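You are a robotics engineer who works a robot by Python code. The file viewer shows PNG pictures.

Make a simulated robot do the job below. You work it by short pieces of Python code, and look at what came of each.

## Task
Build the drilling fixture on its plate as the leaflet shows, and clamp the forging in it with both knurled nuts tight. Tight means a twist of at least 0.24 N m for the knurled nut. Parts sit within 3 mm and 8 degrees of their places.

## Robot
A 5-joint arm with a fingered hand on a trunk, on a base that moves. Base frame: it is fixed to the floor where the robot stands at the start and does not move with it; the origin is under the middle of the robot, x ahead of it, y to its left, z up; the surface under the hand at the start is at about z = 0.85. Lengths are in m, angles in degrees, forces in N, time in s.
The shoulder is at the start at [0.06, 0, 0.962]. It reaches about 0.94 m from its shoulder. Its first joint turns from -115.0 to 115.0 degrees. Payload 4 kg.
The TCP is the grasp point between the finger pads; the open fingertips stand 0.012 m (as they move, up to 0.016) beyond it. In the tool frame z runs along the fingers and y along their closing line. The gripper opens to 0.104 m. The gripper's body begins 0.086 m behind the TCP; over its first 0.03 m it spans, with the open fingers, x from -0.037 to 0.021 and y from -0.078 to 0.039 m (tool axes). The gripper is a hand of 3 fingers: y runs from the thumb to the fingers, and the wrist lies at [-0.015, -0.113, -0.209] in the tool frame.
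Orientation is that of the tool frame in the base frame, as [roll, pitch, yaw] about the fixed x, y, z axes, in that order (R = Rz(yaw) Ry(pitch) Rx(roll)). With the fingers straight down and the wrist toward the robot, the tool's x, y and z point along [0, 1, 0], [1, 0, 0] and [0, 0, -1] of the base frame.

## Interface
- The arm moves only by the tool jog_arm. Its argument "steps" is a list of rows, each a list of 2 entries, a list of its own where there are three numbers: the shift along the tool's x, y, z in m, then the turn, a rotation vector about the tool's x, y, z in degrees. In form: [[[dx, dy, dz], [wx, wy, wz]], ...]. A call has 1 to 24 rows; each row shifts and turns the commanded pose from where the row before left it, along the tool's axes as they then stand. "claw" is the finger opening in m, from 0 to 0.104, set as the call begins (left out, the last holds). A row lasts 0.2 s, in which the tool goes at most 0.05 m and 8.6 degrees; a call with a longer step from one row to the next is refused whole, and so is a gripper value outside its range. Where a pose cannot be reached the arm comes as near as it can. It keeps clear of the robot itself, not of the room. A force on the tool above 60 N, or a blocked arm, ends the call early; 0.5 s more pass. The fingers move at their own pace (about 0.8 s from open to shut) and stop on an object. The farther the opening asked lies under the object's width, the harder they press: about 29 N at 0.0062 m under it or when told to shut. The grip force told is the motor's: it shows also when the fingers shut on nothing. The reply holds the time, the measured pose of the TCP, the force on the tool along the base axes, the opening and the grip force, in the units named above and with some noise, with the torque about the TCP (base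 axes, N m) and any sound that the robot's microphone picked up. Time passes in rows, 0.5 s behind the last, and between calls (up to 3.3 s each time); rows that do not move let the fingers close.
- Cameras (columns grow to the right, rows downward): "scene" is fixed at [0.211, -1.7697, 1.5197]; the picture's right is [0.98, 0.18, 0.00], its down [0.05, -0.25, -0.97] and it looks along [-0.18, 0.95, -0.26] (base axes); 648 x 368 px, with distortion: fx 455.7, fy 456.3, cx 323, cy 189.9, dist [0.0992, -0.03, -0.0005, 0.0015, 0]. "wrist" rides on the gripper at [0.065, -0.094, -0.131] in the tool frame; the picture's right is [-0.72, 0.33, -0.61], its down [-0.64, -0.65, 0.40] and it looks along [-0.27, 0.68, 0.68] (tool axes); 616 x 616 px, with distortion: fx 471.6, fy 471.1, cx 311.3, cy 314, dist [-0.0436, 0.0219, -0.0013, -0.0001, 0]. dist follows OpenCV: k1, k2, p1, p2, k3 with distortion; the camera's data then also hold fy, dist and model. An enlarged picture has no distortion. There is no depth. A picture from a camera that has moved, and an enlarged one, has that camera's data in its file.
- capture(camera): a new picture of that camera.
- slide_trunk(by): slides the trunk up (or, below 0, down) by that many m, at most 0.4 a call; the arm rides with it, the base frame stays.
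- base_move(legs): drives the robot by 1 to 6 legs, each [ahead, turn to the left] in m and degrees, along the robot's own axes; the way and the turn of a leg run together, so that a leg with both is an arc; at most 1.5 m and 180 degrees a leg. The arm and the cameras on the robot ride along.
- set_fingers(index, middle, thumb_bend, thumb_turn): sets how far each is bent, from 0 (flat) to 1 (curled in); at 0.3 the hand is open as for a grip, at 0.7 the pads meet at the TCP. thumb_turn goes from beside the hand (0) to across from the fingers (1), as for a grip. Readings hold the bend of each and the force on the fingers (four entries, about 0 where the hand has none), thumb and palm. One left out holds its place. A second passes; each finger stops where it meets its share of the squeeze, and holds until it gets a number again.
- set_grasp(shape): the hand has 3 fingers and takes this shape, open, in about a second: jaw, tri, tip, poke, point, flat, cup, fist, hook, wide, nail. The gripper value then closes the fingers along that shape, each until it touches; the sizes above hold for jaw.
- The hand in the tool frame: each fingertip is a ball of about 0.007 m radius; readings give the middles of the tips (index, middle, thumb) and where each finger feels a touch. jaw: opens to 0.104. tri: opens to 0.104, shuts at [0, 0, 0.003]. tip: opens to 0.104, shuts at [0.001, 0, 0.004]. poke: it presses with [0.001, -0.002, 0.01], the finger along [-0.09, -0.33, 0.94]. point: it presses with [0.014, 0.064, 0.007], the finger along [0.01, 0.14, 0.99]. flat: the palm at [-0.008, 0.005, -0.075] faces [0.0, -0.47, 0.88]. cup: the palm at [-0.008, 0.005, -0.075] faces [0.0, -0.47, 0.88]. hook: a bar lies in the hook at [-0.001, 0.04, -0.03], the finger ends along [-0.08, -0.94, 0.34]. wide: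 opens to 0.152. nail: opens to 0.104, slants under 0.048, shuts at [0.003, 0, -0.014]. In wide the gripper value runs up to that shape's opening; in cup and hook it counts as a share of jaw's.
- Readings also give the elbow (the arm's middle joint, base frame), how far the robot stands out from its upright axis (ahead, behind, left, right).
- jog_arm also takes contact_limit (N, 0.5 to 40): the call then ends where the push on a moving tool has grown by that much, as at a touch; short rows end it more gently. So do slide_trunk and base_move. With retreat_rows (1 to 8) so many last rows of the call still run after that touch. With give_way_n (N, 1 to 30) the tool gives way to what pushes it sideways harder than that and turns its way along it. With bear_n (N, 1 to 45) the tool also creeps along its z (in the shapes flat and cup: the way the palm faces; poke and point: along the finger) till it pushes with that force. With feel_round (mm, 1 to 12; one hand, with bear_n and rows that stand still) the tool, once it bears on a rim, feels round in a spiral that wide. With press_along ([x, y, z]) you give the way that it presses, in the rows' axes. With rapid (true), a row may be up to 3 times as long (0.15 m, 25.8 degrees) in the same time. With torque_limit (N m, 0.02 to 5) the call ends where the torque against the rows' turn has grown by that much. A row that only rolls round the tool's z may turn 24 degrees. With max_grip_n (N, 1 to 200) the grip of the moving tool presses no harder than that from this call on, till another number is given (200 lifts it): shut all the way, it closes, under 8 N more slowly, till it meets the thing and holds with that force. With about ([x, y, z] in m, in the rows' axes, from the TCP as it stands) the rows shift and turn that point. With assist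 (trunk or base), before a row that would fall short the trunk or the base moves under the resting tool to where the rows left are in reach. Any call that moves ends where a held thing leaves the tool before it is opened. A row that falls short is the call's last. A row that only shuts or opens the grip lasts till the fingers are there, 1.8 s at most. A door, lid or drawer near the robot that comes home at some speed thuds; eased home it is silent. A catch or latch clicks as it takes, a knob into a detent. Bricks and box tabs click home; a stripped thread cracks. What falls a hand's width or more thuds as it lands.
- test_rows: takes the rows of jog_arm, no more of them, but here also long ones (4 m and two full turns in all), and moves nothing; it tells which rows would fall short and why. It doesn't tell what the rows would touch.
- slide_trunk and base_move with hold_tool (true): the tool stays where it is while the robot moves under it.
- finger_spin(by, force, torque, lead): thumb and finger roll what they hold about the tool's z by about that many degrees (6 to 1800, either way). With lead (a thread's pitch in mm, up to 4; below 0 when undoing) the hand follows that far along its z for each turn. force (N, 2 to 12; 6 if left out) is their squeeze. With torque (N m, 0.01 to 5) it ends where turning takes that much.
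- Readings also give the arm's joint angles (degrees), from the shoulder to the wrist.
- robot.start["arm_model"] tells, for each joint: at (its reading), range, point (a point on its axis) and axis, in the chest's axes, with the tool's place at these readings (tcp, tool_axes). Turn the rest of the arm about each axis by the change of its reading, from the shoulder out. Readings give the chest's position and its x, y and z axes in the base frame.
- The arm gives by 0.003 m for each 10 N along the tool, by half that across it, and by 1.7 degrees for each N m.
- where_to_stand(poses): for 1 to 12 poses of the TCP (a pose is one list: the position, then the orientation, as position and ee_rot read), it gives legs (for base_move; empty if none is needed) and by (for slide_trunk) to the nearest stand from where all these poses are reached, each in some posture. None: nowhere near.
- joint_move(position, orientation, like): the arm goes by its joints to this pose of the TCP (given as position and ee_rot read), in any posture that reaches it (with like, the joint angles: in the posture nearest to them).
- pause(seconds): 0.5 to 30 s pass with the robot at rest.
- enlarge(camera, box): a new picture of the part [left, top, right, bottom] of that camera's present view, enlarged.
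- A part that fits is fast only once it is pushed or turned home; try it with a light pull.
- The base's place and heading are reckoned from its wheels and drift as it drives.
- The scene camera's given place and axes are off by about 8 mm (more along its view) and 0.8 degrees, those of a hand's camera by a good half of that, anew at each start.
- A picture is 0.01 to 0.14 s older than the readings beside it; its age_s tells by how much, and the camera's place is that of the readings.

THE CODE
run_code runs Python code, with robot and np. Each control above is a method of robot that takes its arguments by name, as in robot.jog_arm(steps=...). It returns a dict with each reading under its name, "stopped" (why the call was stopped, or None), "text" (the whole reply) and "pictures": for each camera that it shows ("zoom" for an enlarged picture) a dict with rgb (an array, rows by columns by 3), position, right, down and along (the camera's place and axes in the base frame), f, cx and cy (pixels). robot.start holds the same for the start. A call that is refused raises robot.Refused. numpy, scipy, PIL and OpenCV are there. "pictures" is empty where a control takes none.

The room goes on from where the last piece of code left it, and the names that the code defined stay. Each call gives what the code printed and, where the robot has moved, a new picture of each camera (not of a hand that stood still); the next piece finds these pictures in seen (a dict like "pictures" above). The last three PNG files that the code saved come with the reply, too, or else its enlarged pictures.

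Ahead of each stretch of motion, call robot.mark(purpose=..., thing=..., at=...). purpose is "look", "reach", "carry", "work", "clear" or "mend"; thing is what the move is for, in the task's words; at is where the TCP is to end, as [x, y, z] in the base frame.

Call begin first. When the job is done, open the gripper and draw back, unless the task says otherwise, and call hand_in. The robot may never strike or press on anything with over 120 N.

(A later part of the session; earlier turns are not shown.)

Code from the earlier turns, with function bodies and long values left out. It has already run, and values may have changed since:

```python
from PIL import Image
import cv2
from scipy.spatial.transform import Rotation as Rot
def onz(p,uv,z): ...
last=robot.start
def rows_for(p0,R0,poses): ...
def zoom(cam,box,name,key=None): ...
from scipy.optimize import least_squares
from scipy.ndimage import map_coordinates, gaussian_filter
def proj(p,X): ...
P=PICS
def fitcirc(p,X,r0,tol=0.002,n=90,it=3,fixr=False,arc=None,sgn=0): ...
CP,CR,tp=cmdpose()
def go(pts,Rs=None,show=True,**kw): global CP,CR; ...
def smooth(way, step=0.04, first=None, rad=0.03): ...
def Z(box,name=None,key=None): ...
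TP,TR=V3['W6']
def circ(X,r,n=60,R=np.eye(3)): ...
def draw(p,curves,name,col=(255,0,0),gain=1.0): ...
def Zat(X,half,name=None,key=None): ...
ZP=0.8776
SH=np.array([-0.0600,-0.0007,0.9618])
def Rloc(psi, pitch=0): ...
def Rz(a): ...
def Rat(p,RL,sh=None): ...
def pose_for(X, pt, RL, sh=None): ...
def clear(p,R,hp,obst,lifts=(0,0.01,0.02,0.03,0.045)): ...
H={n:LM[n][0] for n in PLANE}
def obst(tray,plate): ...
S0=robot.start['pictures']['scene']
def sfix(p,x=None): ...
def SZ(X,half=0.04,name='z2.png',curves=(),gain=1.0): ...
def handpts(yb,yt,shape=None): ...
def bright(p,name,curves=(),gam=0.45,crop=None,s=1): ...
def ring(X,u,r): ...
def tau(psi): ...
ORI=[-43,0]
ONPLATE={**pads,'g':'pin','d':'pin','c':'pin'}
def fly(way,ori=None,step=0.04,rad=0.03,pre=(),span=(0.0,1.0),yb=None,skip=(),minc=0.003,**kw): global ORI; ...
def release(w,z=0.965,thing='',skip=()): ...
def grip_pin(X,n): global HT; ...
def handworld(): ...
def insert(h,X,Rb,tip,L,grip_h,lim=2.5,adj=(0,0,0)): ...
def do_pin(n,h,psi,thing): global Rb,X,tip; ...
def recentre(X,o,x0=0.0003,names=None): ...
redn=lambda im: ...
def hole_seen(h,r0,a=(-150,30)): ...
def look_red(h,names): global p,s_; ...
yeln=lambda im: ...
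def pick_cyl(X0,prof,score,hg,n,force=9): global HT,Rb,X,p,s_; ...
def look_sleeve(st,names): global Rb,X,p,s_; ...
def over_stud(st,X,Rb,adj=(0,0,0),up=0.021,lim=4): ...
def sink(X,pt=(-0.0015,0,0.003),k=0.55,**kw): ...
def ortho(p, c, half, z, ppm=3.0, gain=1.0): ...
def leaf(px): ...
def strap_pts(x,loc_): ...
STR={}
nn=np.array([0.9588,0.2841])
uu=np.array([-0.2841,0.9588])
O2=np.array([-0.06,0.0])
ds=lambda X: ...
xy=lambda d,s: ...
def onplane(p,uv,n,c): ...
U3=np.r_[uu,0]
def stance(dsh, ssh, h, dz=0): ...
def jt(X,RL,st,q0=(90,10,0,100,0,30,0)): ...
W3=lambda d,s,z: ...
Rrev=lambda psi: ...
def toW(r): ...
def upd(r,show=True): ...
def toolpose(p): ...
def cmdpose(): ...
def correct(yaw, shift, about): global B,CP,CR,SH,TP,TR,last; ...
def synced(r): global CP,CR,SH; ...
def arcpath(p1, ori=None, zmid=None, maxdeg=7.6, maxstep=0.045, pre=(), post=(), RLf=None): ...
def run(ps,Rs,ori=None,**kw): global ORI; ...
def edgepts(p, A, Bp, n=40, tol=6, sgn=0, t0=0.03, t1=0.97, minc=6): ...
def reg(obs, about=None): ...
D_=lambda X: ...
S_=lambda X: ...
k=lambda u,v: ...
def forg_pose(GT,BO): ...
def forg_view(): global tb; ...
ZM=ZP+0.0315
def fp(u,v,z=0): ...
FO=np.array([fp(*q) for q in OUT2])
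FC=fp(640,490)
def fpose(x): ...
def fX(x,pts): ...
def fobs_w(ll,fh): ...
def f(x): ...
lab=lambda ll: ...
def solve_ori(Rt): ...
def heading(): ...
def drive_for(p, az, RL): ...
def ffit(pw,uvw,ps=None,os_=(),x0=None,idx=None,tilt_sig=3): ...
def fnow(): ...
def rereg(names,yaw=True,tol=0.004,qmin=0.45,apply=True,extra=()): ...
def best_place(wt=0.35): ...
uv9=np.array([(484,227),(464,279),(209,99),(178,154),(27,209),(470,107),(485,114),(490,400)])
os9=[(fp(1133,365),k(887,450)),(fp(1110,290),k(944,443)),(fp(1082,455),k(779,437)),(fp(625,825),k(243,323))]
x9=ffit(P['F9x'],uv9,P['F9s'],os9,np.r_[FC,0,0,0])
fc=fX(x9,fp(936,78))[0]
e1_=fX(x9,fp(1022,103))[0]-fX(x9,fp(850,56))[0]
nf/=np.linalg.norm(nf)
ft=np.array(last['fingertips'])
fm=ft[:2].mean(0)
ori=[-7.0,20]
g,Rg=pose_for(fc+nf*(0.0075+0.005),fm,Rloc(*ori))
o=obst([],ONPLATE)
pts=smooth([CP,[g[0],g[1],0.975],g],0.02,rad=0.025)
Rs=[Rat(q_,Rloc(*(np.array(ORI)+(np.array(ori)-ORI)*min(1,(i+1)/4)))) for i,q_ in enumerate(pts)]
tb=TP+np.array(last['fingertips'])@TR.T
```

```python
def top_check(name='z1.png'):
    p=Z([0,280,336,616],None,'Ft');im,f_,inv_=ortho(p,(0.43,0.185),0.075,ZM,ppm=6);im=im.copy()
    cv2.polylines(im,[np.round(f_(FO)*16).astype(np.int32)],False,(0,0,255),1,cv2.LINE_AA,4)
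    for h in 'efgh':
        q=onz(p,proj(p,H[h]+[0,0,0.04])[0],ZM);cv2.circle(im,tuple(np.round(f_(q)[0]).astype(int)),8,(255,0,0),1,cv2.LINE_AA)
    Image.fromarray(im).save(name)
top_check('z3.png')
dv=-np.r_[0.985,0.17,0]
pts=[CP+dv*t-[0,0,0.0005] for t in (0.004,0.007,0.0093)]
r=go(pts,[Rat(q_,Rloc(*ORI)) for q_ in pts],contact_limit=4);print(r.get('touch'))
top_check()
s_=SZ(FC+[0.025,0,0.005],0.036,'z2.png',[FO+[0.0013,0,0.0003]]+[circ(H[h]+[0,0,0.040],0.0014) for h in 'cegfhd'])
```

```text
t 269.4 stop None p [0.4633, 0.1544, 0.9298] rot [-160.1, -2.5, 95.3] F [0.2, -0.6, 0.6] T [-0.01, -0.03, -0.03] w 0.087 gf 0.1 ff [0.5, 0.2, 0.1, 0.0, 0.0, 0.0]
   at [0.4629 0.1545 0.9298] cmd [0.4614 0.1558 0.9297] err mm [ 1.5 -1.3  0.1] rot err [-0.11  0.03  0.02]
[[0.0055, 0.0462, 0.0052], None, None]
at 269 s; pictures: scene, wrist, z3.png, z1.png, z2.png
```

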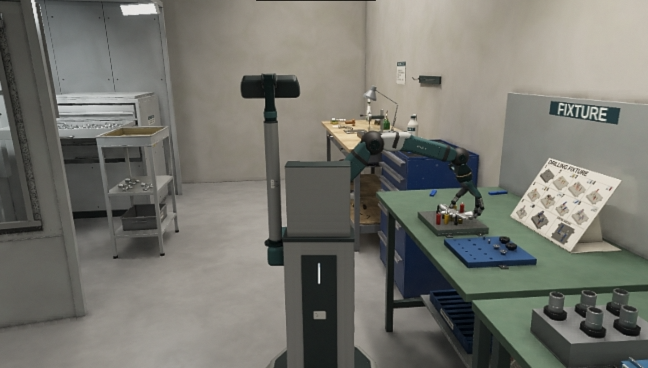

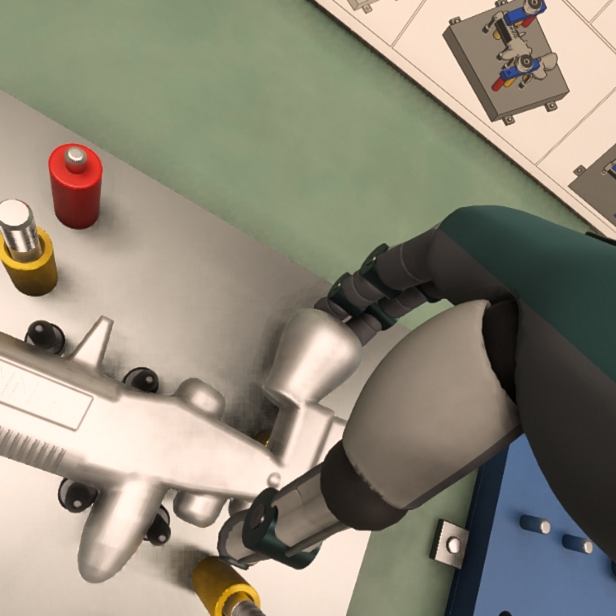

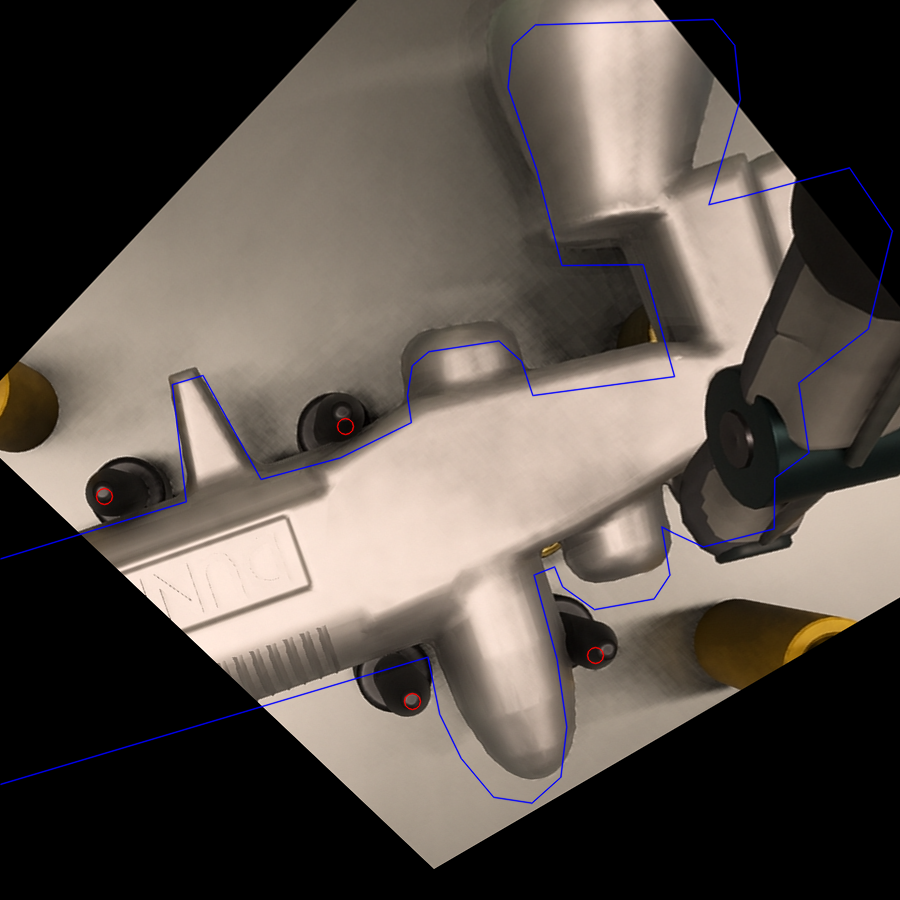

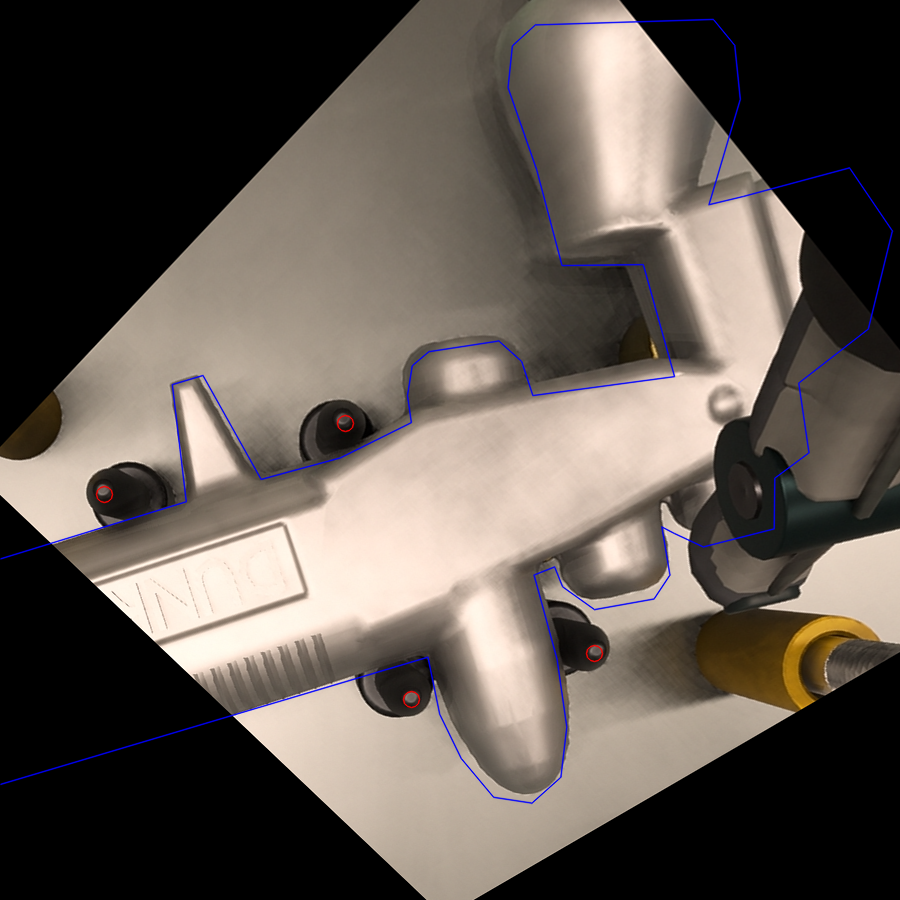

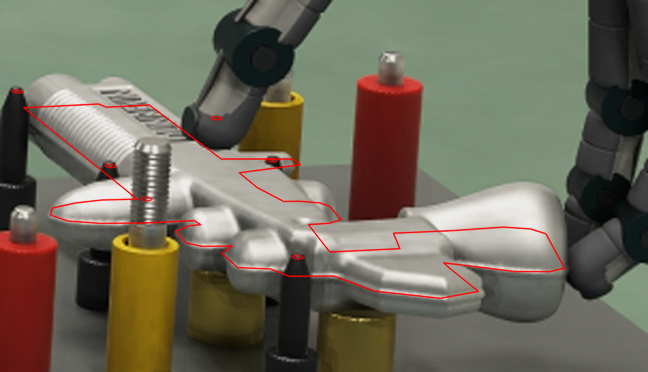

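```python
robot.mark(purpose='clear',thing='forging',at=[float(CP[0]),float(CP[1]),1.0])
pts=[CP-dv*0.004+[0,0,0.002],CP-dv*0.006+[0,0,0.015],CP-dv*0.006+[0,0,0.035],CP-dv*0.006+[0,0,0.055]]
Rs=[Rat(q_,Rloc(*o_)) for q_,o_ in zip(pts,([-7,20],[-7,20],[-5,14],[-3,8]))]
run(pts,Rs,[-3,8])
top_check()
pB=P['wB']
obsBw=[((-.5,.5,1),(243,421)),((-.5,-.5,1),(346,490)),((.5,-.5,1),(402,175)),((.5,.5,1),(310,109)),((-.5,.5,0),(206,467)),((-.5,-.5,0),(308,534)),((.5,.5,0),(274,156))]
f=lambda x:np.r_[(proj(pB,strap_pts(x,[o[0] for o in obsBw]))-np.array([o[1] for o in obsBw])).ravel(),(x[6]-0.8495)*1e4]
s=least_squares(f,STR['B'],x_scale=[1e-3,1e-3,0.01,1e-3,1e-3,1e-3,1e-3]);x=s.x;print(x,np.degrees(x[2]),s.cost,ds(x),ds(STR['B']))
for h in ((303,414),(326,299)): print(np.round((onz(pB,h,x[6]+x[3])[:2]-x[:2])@np.array([[np.cos(x[2]),np.sin(x[2])],[-np.sin(x[2]),np.cos(x[2])]]).T*1000,1))
for uv in ((228,2),(616,322)): print('panel foot',ds(onz(pB,uv,0.8495)))
print(fitcirc(pB,onz(pB,(326,299),x[6]+x[3]),0.0057,tol=0.002),fitcirc(pB,onz(pB,(303,414),x[6]+x[3]),0.004,tol=0.002))
STR['Bw']=x
Image.fromarray(P['wA']['rgb']).save('z2.png')
pp=sfix(zoom('scene',[480,80,560,210],'z3.png'))
for uv in ((506,95),): print(ds(onplane(sfix(S0),uv,U3,O2@uu+0.636)))
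```

```text
t 270.7 stop None p [0.4679, 0.1567, 0.9851] rot [-172.0, -1.9, 100.0] F [0.2, -0.2, -0.8] T [0.01, 0.02, -0.01] w 0.0869 gf 0.2 ff [0.0, 0.0, 0.0, 0.0, 0.1, 0.0]
   at [0.4677 0.1567 0.9846] cmd [0.4673 0.1568 0.9847] err mm [ 0.3 -0.1 -0.1] rot err [0.08 0.15 0.18]
[0.712  0.7396 0.4211 0.0116 0.0972 0.0215 0.8495] 24.125947736401603 1.2109879251303137 [0.9503 0.4898] [0.9457 0.4871]
[-36.9   0.1]
[-2.6 -0.1]
panel foot [1.0316 0.5285]
panel foot [1.0325 0.4283]
(array([0.7092, 0.7385, 0.8611]), np.float64(0.00557547585030032), 0.8444444444444444) (array([0.6781, 0.7245, 0.8611]), np.float64(0.004222422137355107), 0.8555555555555555)
[1.018 0.636]
at 271 s; pictures: scene, wrist, z1.png, z2.png, z3.png
```

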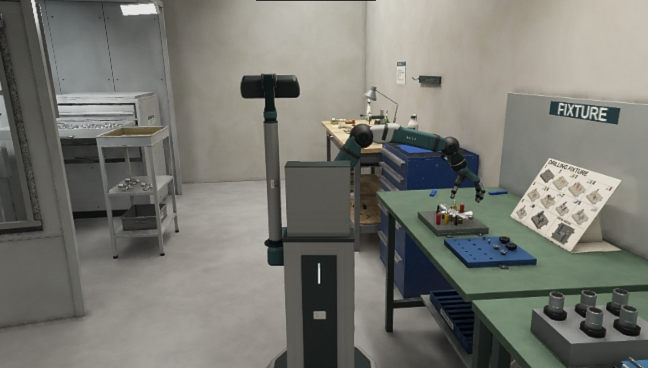

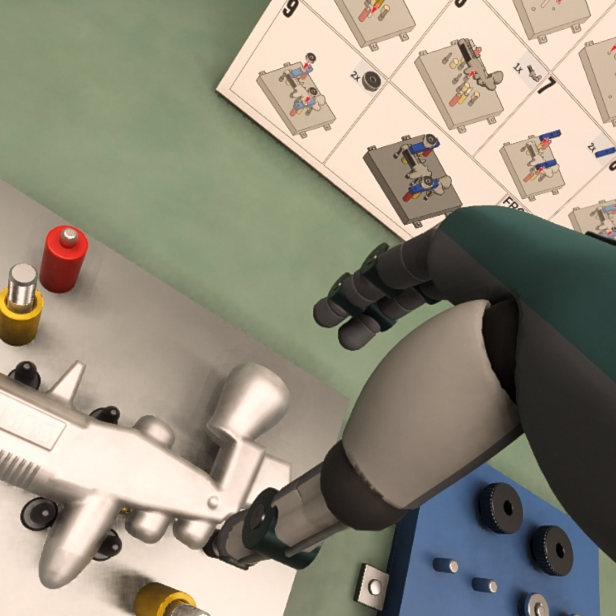

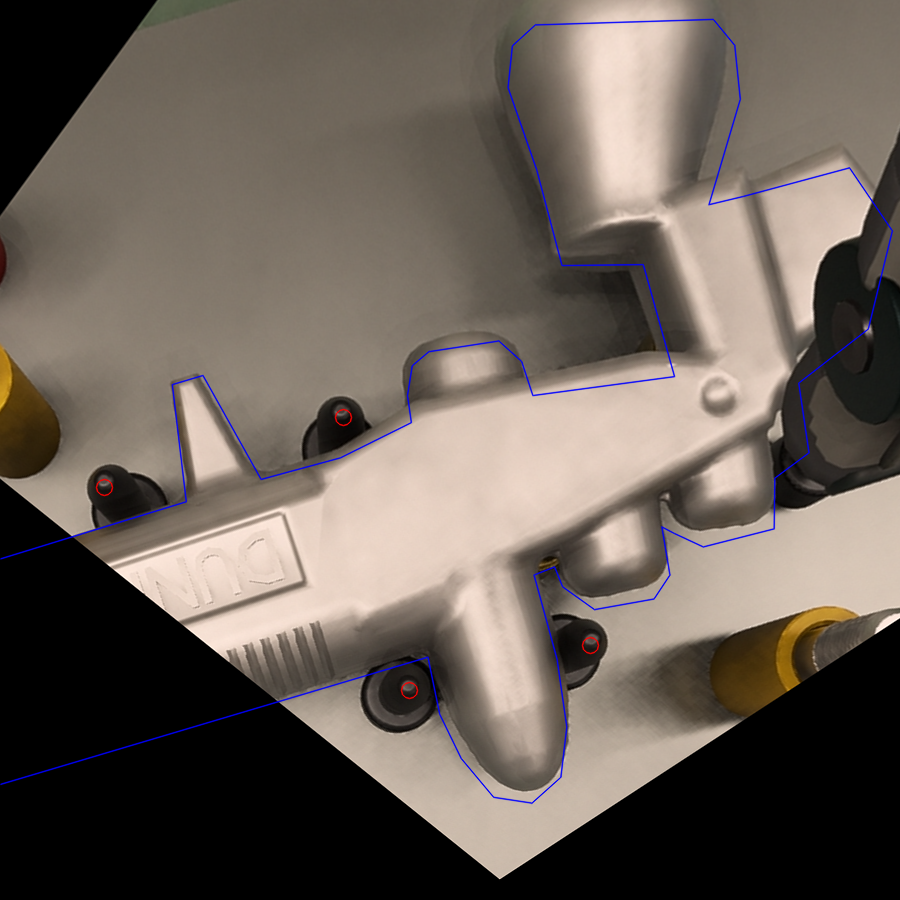

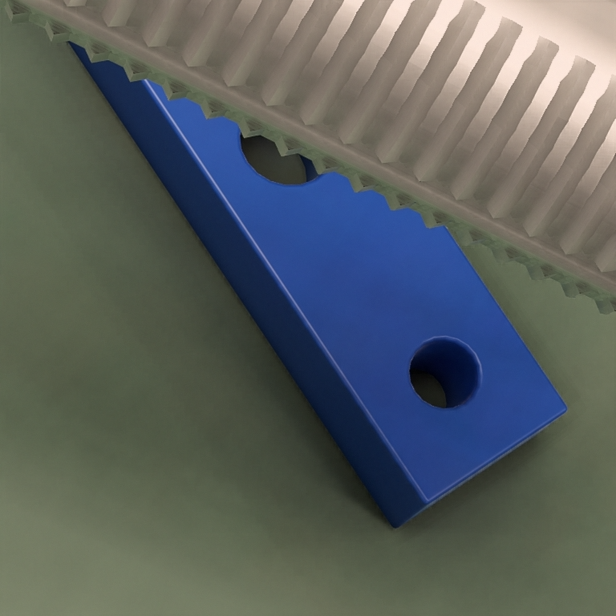

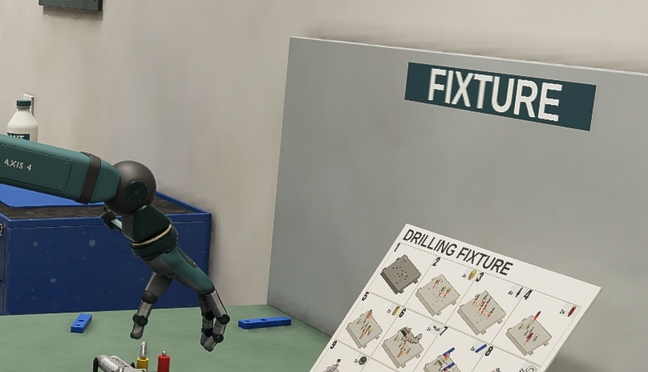

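```python
SB=STR['Bw'].copy();SB[:2]=(STR['Bw'][:2]*2+STR['B'][:2])/3
a_=SB[2]-np.radians(3.0)+np.arcsin(0.018/0.79);ShT=SB[:2]-0.792*np.array([np.cos(a_),np.sin(a_)])
c0=np.array(last['chest position'][:2]);v=ShT-c0;h=np.arctan2(v[1],v[0]);Lg=np.linalg.norm(v)-0.06
cT=c0+v/np.linalg.norm(v)*Lg
print(ds(ShT),ds(cT),np.degrees(h-heading()),Lg,'leg dist',np.linalg.norm(ds(cT)-[0.378,0.575]))
robot.mark(purpose='reach',thing='blue strap',at=[float(SB[0]),float(SB[1]),0.862])
synced(robot.slide_trunk(by=0.10))
synced(robot.base_move(legs=[[0,float(np.degrees(h-heading()))],[float(Lg),0]]))
```

```text
[0.161  0.4071] [0.1338 0.3536] -18.816248001873408 0.44423369670552065 leg dist 0.32958524082577056
t 272.5 stop None p [0.4678, 0.1578, 1.0844] rot [-171.8, -1.9, 99.9] F [-0.3, 0.3, 0.2] T [-0.06, 0.01, 0.01] w 0.0869 gf 0.0 ff [0.1, 0.1, 0.1, 0.0, 0.0, 0.0]
   odo [-0.1146, -0.0565, 96.5] chest [-0.1117 -0.0598  1.0608] 98.44 shoulder ds [-0.0581  0.0168] q [85.1, 23.9, 0.0, 80.2, 0.0, 47.1, 4.0]
   cmd-meas [-0.2 -0.2  0.4] [ 0.03 -0.02 -0.02]
t 276.3 stop None p [0.5824, 0.4013, 1.0845] rot [-171.9, -1.9, 81.9] F [-0.3, -0.3, -0.3] T [0.05, 0.02, 0.02] w 0.0869 gf 0.1 ff [0.1, 0.0, 0.1, 0.0, 0.0, 0.1]
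   odo [-0.0237, 0.3745, 78.7] chest [-0.0363  0.3731  1.062 ] 80.47 shoulder ds [0.155 0.405] q [85.1, 23.9, 0.0, 80.1, 0.0, 47.1, 4.0]
   cmd-meas [ 0.5  1.1 -1. ] [0.14 0.16 0.38]
at 276 s; pictures: scene, wrist
```

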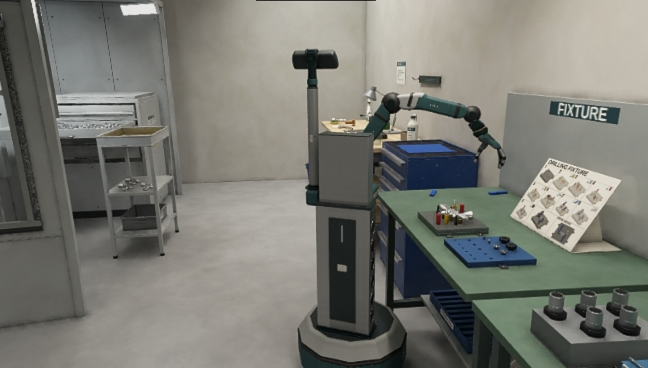

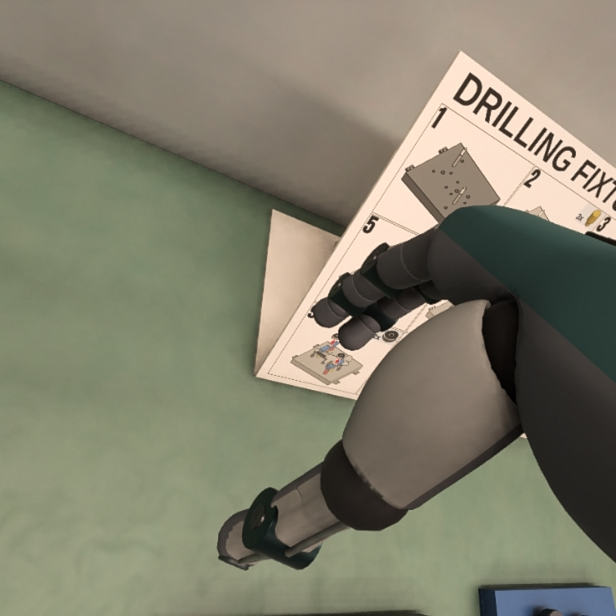

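```python
e=np.array([onz(B,q,0.8495) for q in edgepts(B,(0,81),(270,205),tol=5)]);q=np.array([ds(x) for x in e]);print(q[::6],np.polyfit(q[:,1],q[:,0],1))
print(ds(onz(B,(256,375),0.8495)))
tb=TP+np.array(last['fingertips'])@TR.T
SZ(TP,0.05,'z2.png',[ring(t,np.array(sfix(S0)['along']),0.007) for t in tb])
pf=np.polyfit(q[:,1],q[:,0],1);derr=np.polyval(pf,0.49)-1.029;print('d err at strap',derr)
assert abs(derr)<0.02
tg=np.r_[SB[:2]+(derr-0.012)*nn,0.925]
ps,Rs=arcpath(tg,[3,-1],maxdeg=6,maxstep=0.04)
print(len(ps),[np.round(np.r_[ds(q_),q_[2]],3).tolist() for q_ in ps])
print(robot.test_rows(steps=rows_for(CP,CR,list(zip(ps,Rs))))['text'][:300])
```

```text
[[1.0275 0.3841]
 [1.0278 0.3523]
 [1.0256 0.3004]
 [1.023  0.2629]] [0.0321 1.0162]
[0.819 0.118]
d err at strap 0.0029278008848869774
11 [[0.754, 0.221, 1.07], [0.776, 0.241, 1.055], [0.798, 0.263, 1.041], [0.82, 0.286, 1.026], [0.84, 0.311, 1.012], [0.859, 0.337, 0.997], [0.878, 0.365, 0.983], [0.895, 0.394, 0.968], [0.911, 0.424, 0.954], [0.926, 0.456, 0.939], [0.94, 0.489, 0.925]]
every row is in reach
fingertips at the last pose, as now bent (base frame): [[0.769, 0.74, 0.922], [0.776, 0.724, 0.923], [0.677, 0.694, 0.921]]
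at 276 s; pictures: scene, wrist, z2.png
```

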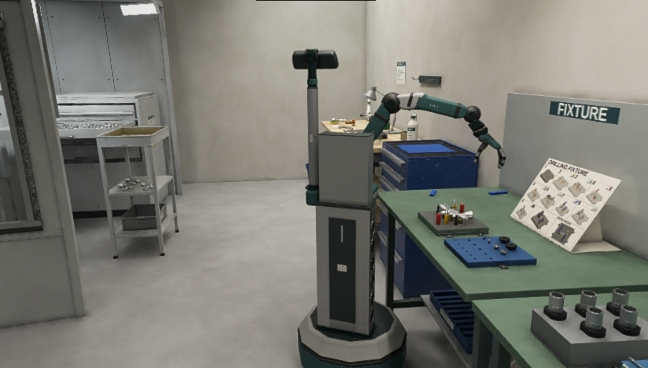

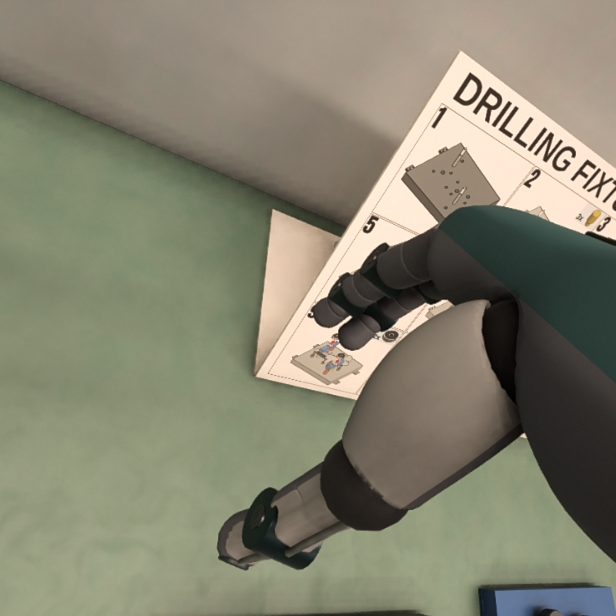

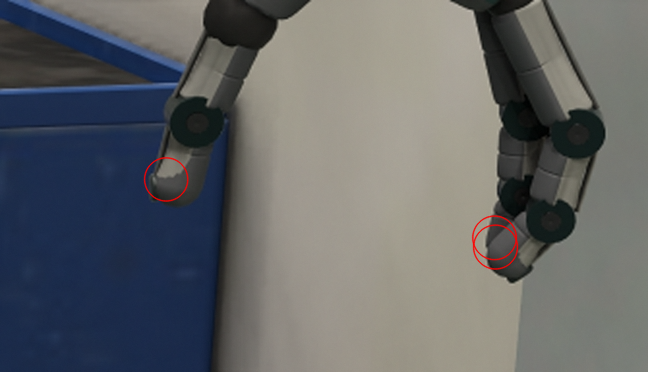

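```python
run(ps,Rs,[3,-1],claw=0.104);print(last['fingertips'],last['joint angles'])
blue=lambda im:im[...,2]*1.0-0.6*im[...,1]-0.4*im[...,0]
SD=np.array([0.097,0.0218,0.0116])
def box_edges():
    E=[]
    for ax in range(3):
        o=[i for i in range(3) if i!=ax]
        for s0 in (-1,1):
            for s1 in (-1,1):
                a=np.zeros(3);a[o[0]]=s0;a[o[1]]=s1;b=a.copy();a[ax]=-1;b[ax]=1
                n0=np.zeros(3);n0[o[0]]=s0;n1=np.zeros(3);n1[o[1]]=s1;E.append((a/2,b/2,n0,n1))
    return E
def sR(x): return Rz(np.radians(x[5]))@Rot.from_rotvec(np.radians([x[3],x[4],0])).as_matrix()
def scurves(x,dim=None):
    dim=SD if dim is None else dim;R=sR(x)
    return [x[:3]+np.array([a*dim,b*dim])@R.T for a,b,_,_ in box_edges()]+[circ(x[:3]+R@[u,0,dim[2]/2],r_,R=R) for u,r_ in ((-0.0026,0.0056),(-0.0369,0.0042))]
xs=np.r_[SB[:2],0.8495+0.0058,0,0,np.degrees(SB[2])]
p=Zat(xs[:3],0.075,None,'B1');draw(p,scurves(xs),'z1.png')
s_=SZ(xs[:3]+[0,0,0.035],0.05,'z2.png',scurves(xs)+[ring(t,np.array(sfix(S0)['along']),0.007) for t in TP+np.array(last['fingertips'])@TR.T])
```

```text
t 279.0 stop None p [0.7014, 0.7348, 0.9248] rot [179.0, 2.2, 114.5] F [0.1, -1.4, 0.1] T [0.0, -0.02, 0.0] w 0.0964 gf 0.1 ff [0.1, 0.0, 0.1, 0.0, 0.0, 0.1]
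   at [0.7005 0.7347 0.9254] cmd [0.702  0.7357 0.925 ] err mm [-1.5 -1.   0.4] rot err [0.   0.09 0.18]
[[0.0059, 0.0577, 0.0031], [-0.0114, 0.0587, 0.0033], [-0.0005, -0.06, 0.0021]] [58.8, 62.1, 0.0, 42.7, 0.0, 37.1, -3.6]
at 280 s; pictures: scene, wrist, z1.png, z2.png
```

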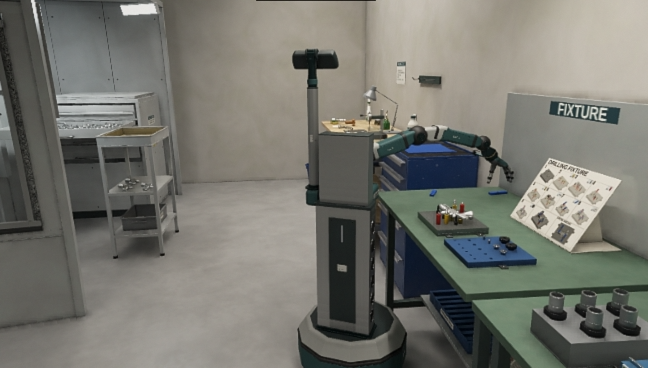

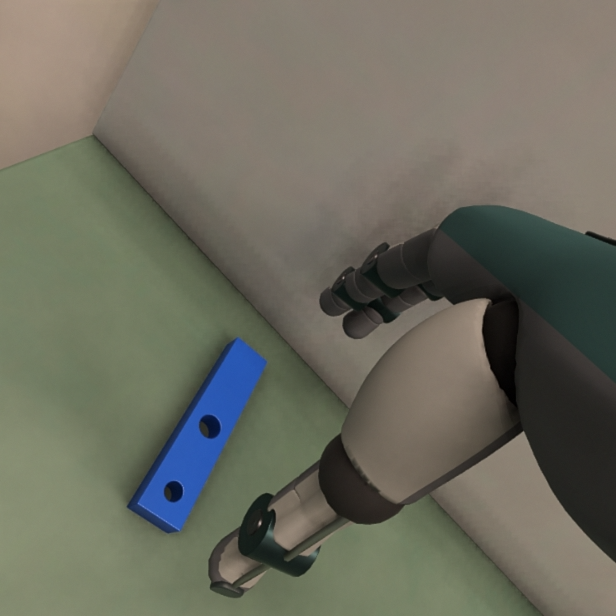

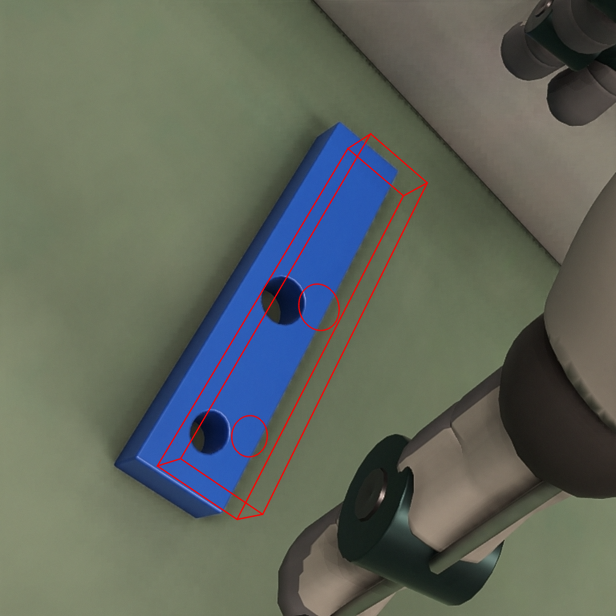

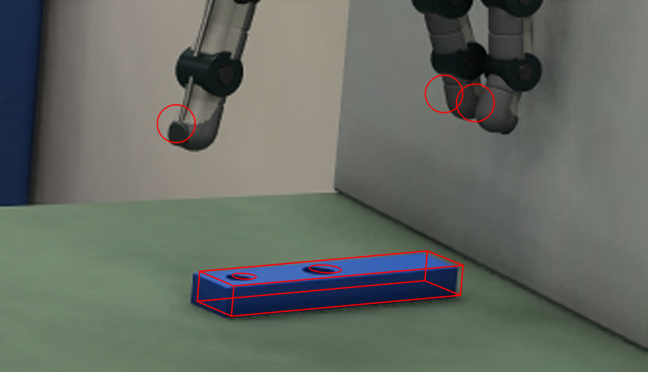

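```python
def isblue(c): return (c[...,2]>1.25*c[...,1])&(c[...,2]>1.5*c[...,0])&(c[...,2]>25)
def fitstrap(pics,x0,sig=(5,5,0.05,0.05,0.05,5),search=(2.0,1.2,0.7,0.5),fitdim=False,show=('z1.png','z2.png'),extra=(),off=1.5):
    x=np.r_[x0[:6],SD*1000,0,0];x00=x.copy();sig=np.r_[np.array(sig[:3])/1000,sig[3:],[5 if fitdim else 0.001]*3,off,off]
    ims=[gaussian_filter(p['rgb'].astype(float),(0.7,0.7,0)) for p in pics]
    def wp(y,Q,ip): return y[:3]+(Q[:,:3]*y[6:9]/1000+Q[:,3:])@sR(y).T+(np.array([y[9],0,y[10]])/1000 if ip else 0)
    for sr in search:
        data=[]
        for ip,(p,im) in enumerate(zip(pics,ims)):
            R=sR(x);cam=(np.array(p['position'])-x[:3])@R;dim=x[6:9]/1000;Q=[];Q2=[];K=[]
            for a,b,n0,n1 in box_edges():
                v=[(cam-a*dim)@n_>0.003 for n_ in (n0,n1)]
                if not any(v): continue
                m=max(4,int(np.linalg.norm((b-a)*dim)/0.002))
                for t in np.linspace(0.12,0.88,m) if m<12 else np.linspace(0.03,0.97,m):
                    Q.append(np.r_[a+(b-a)*t,0,0,0]);Q2.append(np.r_[a+(b-a)*(t+0.01),0,0,0]);K.append(1 if all(v) else 0)
            if ip==0:
                for u,r_ in ((-0.0026,0.0056),(-0.0369,0.0042)):
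                    for t in np.linspace(0,2*np.pi,24,endpoint=False):
                        Q.append([0,0,0.5,u+r_*np.cos(t),r_*np.sin(t),0]);Q2.append([0,0,0.5,u+r_*np.cos(t+0.02),r_*np.sin(t+0.02),0]);K.append(2)
            Q=np.array(Q);K=np.array(K);uv=proj(p,wp(x,Q,ip));T_=proj(p,wp(x,np.array(Q2),ip))-uv;T_/=np.linalg.norm(T_,axis=1)[:,None];N=np.c_[-T_[:,1],T_[:,0]]
            ppm=p['f']/((x[:3]-p['position'])@p['along'])/1000
            t=np.arange(-sr*ppm-1,sr*ppm+1.01,0.25);pts=uv[:,None]+N[:,None]*t[None,:,None]
            v=np.stack([map_coordinates(im[...,c],[pts[...,1],pts[...,0]],order=1,mode='nearest') for c in range(3)],-1)
            g=np.linalg.norm(np.gradient(v,axis=1),axis=2)*4;j=g.argmax(1);gm=g.max(1);i_=np.arange(len(j))
            b0_,b1_=isblue(v[i_,np.clip(j-10,0,len(t)-1)]),isblue(v[i_,np.clip(j+10,0,len(t)-1)])
            ok=(gm>3)&(j>0)&(j<len(t)-1)&np.where(K==0,b0_^b1_,np.where(K==1,b0_&b1_,b0_|b1_))&(uv>2).all(1)&(uv[:,0]<im.shape[1]-3)&(uv[:,1]<im.shape[0]-3)
            data.append((ip,p,Q[ok],(uv+N*t[j][:,None])[ok],N[ok],ppm,np.where(K==0,1,0.6)[ok]))
        def f(y):
            return np.concatenate([((proj(p,wp(y,Q,ip))-e)*N).sum(1)/ppm/0.25*w for ip,p,Q,e,N,ppm,w in data]+[(y-x00)/sig])
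        s=least_squares(f,x,loss='cauchy',f_scale=1.0,x_scale=[1e-3]*3+[1]*8);x=s.x
    print('strap n',[len(d[2]) for d in data],'inl',round(float(np.mean(np.abs(f(x))<1)),2),np.round(x[:3],4),np.round(x[3:],2))
    for (ip,p,*_),nm in zip(data,show or ()):
        o=np.array([x[9],0,x[10]])/1000*ip
        draw(p,[c+o for c in scurves(x,x[6:9]/1000)+list(extra)],nm)
    return x
def init_strap(p,uvbig,uvsmall,z=0.8495+0.0116):
    a,b=onz(p,uvbig,z),onz(p,uvsmall,z);e=(a-b)/np.linalg.norm(a-b);print('hole distance',np.linalg.norm(a-b))
    return np.r_[(a+e*0.0026)[:2],z-0.0058,0,0,np.degrees(np.arctan2(e[1],e[0]))]
xs=fitstrap([P['B1']],init_strap(P['B1'],(283,300),(209,432)),fitdim=True)
e=np.array([onz(B,q,0.8495) for q in edgepts(B,(97,137),(345,405),tol=5)]);q=np.array([ds(x) for x in e]);pf=np.polyfit(q[:,1],q[:,0],1);print(pf,np.degrees(pf[0]),np.polyval(pf,ds(xs)[1])-ds(xs)[0])
print(ds(xs),ds(STR['B']),ds(onz(B,(94,134),0.8495)))
```

```text
hole distance 0.03410567906679561
strap n [235] inl 0.99 [0.7033 0.7446 0.8553] [ 0.   -0.01 24.83 97.48 21.69 11.92  0.    0.  ]
[-0.0077  1.0298] -0.44262767640179534 0.08250093943483927
[0.9434 0.4971] [0.9457 0.4871] [1.0242 0.65  ]
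at 280 s; pictures: z1.png
```

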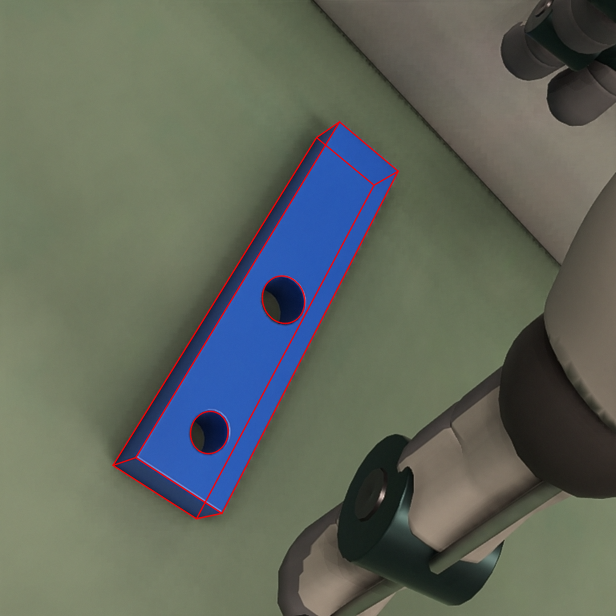

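```python
SD=np.array([0.0976,0.0218,0.012])
correct(np.radians(-0.5),STR['B'][:2]-xs[:2],xs[:3]);xs[:2]=STR['B'][:2];xs[5]-=0.5
def strap_grasp(xs,zb,pitch=-0.7,rev=False):
    pt_=np.array([-0.0027,-0.001,0.0028])
    def f(psi):
        g,R=pose_for(np.r_[xs[:2],zb],pt_,Rloc(psi,pitch));return (np.degrees(np.arctan2(R[1,1],R[0,1]))-xs[5]+180)%360-180
    from scipy.optimize import brentq
    psi=brentq(f,-30,30);g,R=pose_for(np.r_[xs[:2],zb],pt_,Rloc(psi,pitch));return g,[psi,pitch]
def tips_in_strap(xs):
    tb=TP+np.array(last['fingertips'])@TR.T;q=(tb-xs[:3])@sR(xs)*1000;print('tips in strap frame',np.round(q,1).tolist());return q
g,ori=strap_grasp(xs,0.875);print(g,ori,np.linalg.norm((g-SH)[:2]))
pts=smooth([CP,[g[0],g[1],0.905],g],0.02,rad=0.012);Rs=[Rat(q_,Rloc(*ori)) for q_ in pts]
run(pts,Rs,ori,contact_limit=4)
p=Z([120,270,400,550],None,'B2');s_=SZ(xs[:3]+[0,0,0.015],0.04,'z2.png')
xs=fitstrap([p,s_],xs,sig=(5,5,0.3,0.05,0.05,5),extra=[ring(t,np.array(sfix(S0)['along']),0.007) for t in TP+np.array(last['fingertips'])@TR.T],off=3);tips_in_strap(xs)
```

```text
[0.7081 0.7386 0.8777] [2.4007484703235193, -0.7] 0.7946685694239606
t 285.2 stop None p [0.708, 0.7381, 0.878] rot [179.5, 1.9, 114.2] F [-1.0, 1.3, 0.6] T [0.01, 0.01, 0.0] w 0.0964 gf 0.0 ff [0.0, 0.0, 0.0, 0.1, 0.1, 0.1]
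   at [0.7081 0.7377 0.8781] cmd [0.7081 0.7386 0.8777] err mm [ 0.1 -0.9  0.4] rot err [0.19 0.02 0.18]
strap n [201, 187] inl 0.93 [0.7093 0.7352 0.8554] [-0.02  0.15 24.2  97.6  21.8  12.   -1.22 -0.02]
tips in strap frame [[57.6, 8.5, 20.1], [58.6, -8.8, 20.4], [-60.1, 2.2, 19.9]]
at 286 s; pictures: scene, wrist, z1.png, z2.png
```

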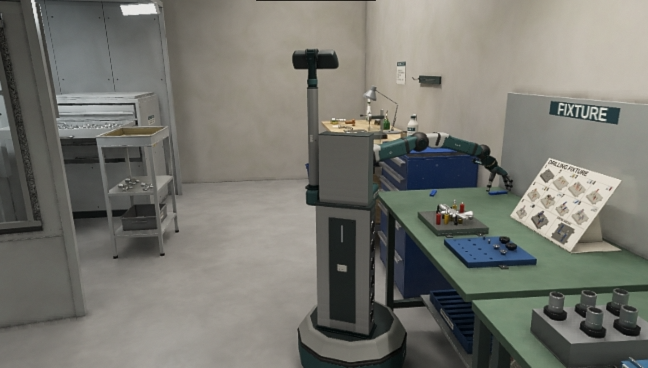

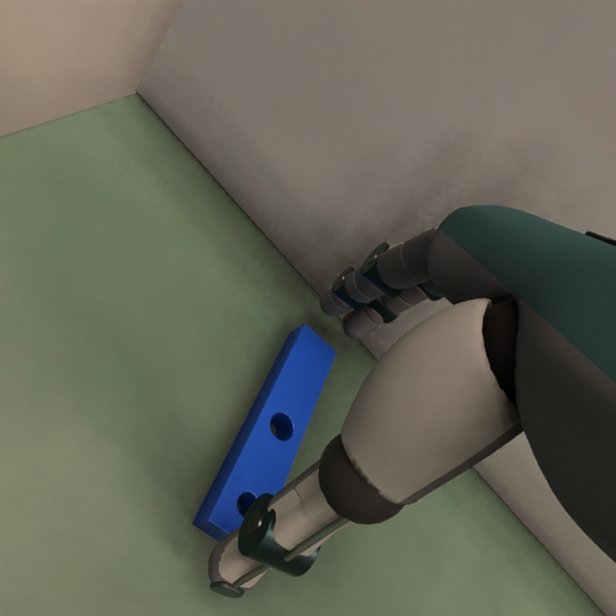

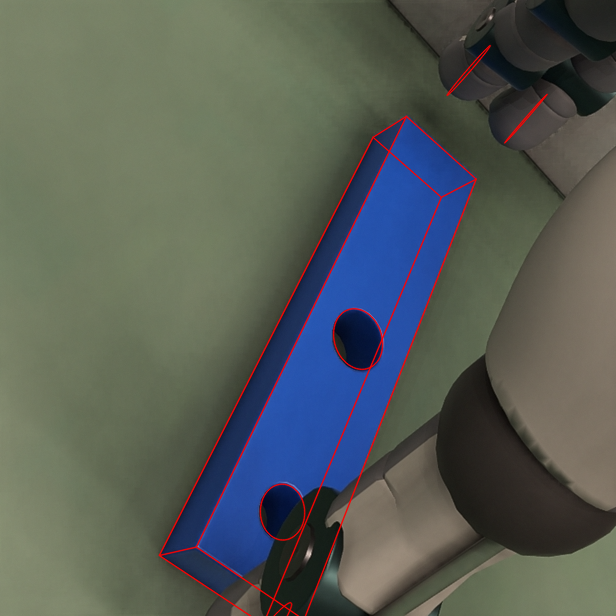

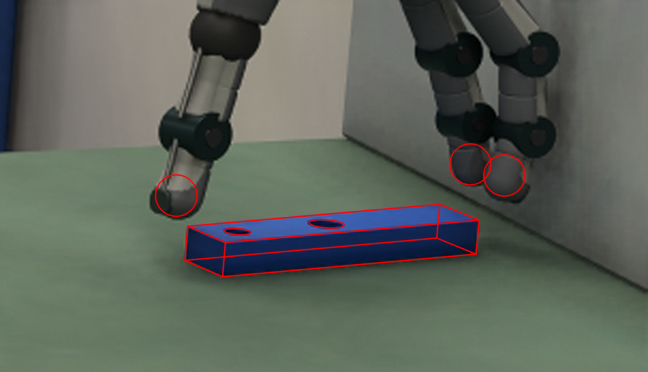

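```python
ea=sR(xs)[:,0]
pts=[CP+ea*0.0005-[0,0,z] for z in (0.008,0.014,0.0185)]
r=go(pts,[Rat(q_,Rloc(*ORI)) for q_ in pts],contact_limit=2.5);print(r.get('touch'))
def see_strap(xs,box=(120,270,400,550),sig=(5,5,0.3,0.05,0.05,5),up=0.012,half=0.04,off=3):
    global p,s_
    p=Z(list(box),None,'Bx');s_=SZ(xs[:3]+[0,0,up],half,'z2.png')
    return fitstrap([p,s_],xs,sig=sig,extra=[ring(t,np.array(sfix(S0)['along']),0.007) for t in TP+np.array(last['fingertips'])@TR.T],off=off)
xs=see_strap(xs);tips_in_strap(xs)
```

```text
t 289.6 stop stopped in row 3: the force on the tool changed by as much as was asked; the commanded pose now lies on the row's line, as far along as the tool got p [0.7094, 0.7388, 0.8601] rot [179.2, 1.8, 114.2] F [-0.7, 0.5, 0.2] T [0.0, -0.06, 0.02] w 0.0964 gf 0.0 ff [0.0, 0.6, 0.0, 0.0, 0.1, 0.1]
   at [0.7089 0.7382 0.8605] cmd [0.7084 0.7389 0.8614] err mm [ 0.5 -0.7 -0.9] rot err [0.03 0.08 0.14]
[None, [-0.0055, 0.0621, 0.0116], None]
strap n [177, 171] inl 0.96 [0.7087 0.7353 0.8547] [-0.06  0.16 24.2  97.6  21.8  12.   -0.71  0.71]
tips in strap frame [[59.1, 8.3, 3.4], [60.1, -9.0, 3.8], [-58.2, 3.3, 4.0]]
at 291 s; pictures: scene, wrist, z1.png, z2.png
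```

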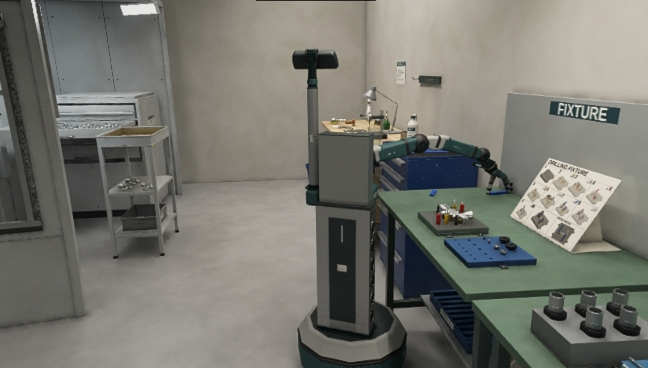

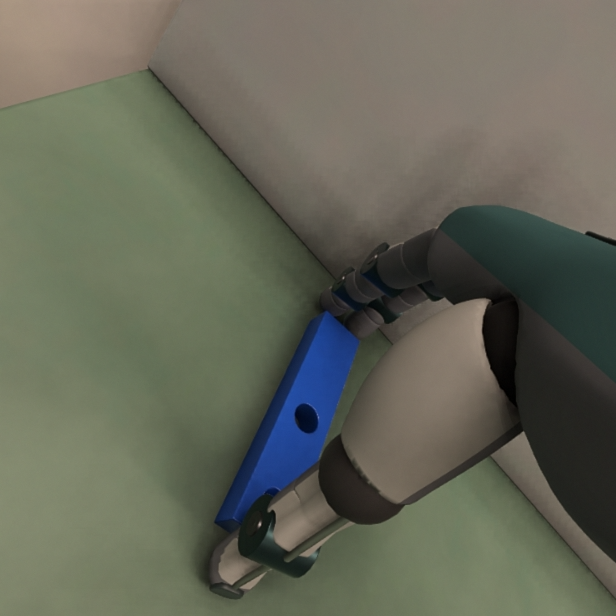

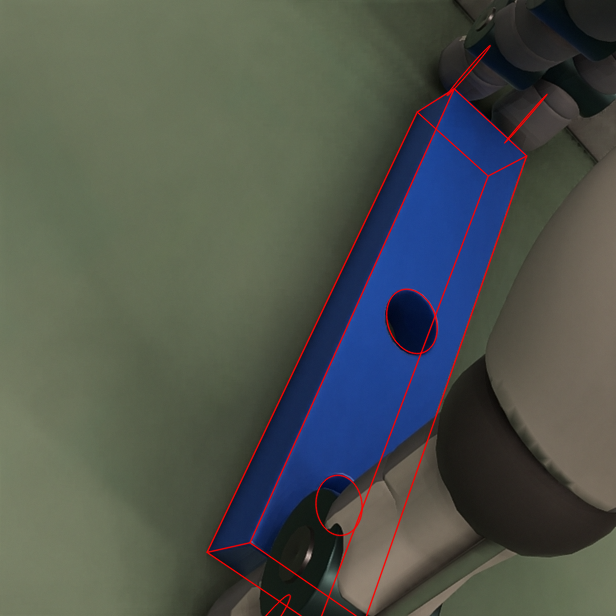

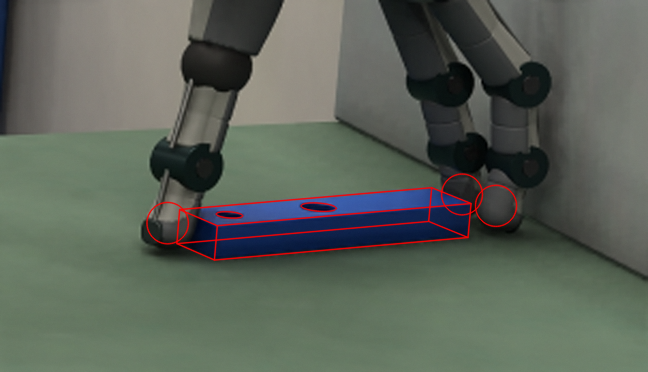

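```python
ORI=[ORI[0],-1.3];q_=CP-[0,0,0.0008];Rq=Rat(q_,Rloc(*ORI))
r=go([q_]*4,[Rq]*4,claw=0.0,max_grip_n=12);print(r['fingertips'],r.get('touch'))
xs=see_strap(xs,sig=(5,5,1,2,2,5));tips_in_strap(xs)
if min(r['finger forces'][0],r['finger forces'][1])>1.5 and r['grip_width']>0.085:
    robot.mark(purpose='carry',thing='blue strap',at=[float(H['st1'][0]),float(H['st1'][1]),0.933])
    pts=[CP-ea*0.001*i+[0,0,z] for i,z in enumerate((0.003,0.007,0.012,0.012,0.012))];pts[3]=pts[4]=pts[2]
    r=go(pts,[Rat(q_,Rloc(*ORI)) for q_ in pts]);print(r['fingertips'],r.get('touch'),r.get('mean force'))
    xs[:3]+=pts[2]-pts[0]+[0,0,0.003]
    xs=see_strap(xs,sig=(5,5,5,3,3,5));tips_in_strap(xs)
```

```text
t 294.3 stop None p [0.708, 0.7389, 0.8607] rot [179.0, 1.8, 114.3] F [0.7, 0.8, 0.3] T [-0.04, 0.08, 0.04] w 0.0913 gf 12.0 ff [9.9, 3.3, 0.0, 0.0, 13.5, 0.0]
   at [0.7079 0.738  0.8609] cmd [0.7084 0.7389 0.8606] err mm [-0.5 -0.9  0.3] rot err [0.35 0.02 0.09]
[[0.0062, 0.0529, 0.0041], [-0.0114, 0.0542, 0.0032], [0.0002, -0.0547, 0.0027]] [[0.006, 0.0488, 0.0005], [-0.0106, 0.0495, 0.0042], [0.0003, -0.0494, -0.0018]]
strap n [177, 166] inl 0.92 [0.7096 0.7358 0.8547] [-0.38  0.13 24.54 97.6  21.8  12.   -1.25  0.67]
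tips in strap frame [[52.4, 8.5, 3.0], [53.6, -9.1, 4.4], [-55.2, 3.1, 2.5]]
t 295.4 stop None p [0.706, 0.7379, 0.8709] rot [178.9, 1.8, 114.3] F [0.4, 0.7, -1.5] T [0.02, 0.0, -0.01] w 0.0912 gf 11.9 ff [10.2, 3.3, 0.1, 0.0, 13.3, 0.0]
   at [0.7056 0.7379 0.872 ] cmd [0.7066 0.7381 0.8726] err mm [-1.  -0.2 -0.6] rot err [0.21 0.06 0.06]
[[0.0062, 0.0529, 0.0041], [-0.0114, 0.0542, 0.0032], [0.0002, -0.0547, 0.0027]] [[0.0053, 0.0485, 0.0007], [-0.0115, 0.0492, 0.0044], [-0.0002, -0.0489, -0.0009]] [-0.36, -0.13, -1.97]
strap n [176, 167] inl 0.89 [0.7069 0.7357 0.8656] [ 0.24 -0.3  24.33 97.6  21.8  12.   -1.04  0.23]
tips in strap frame [[52.7, 8.7, 2.9], [53.9, -8.9, 4.4], [-54.9, 2.8, 3.0]]
at 295 s; pictures: scene, wrist, z1.png, z2.png
```

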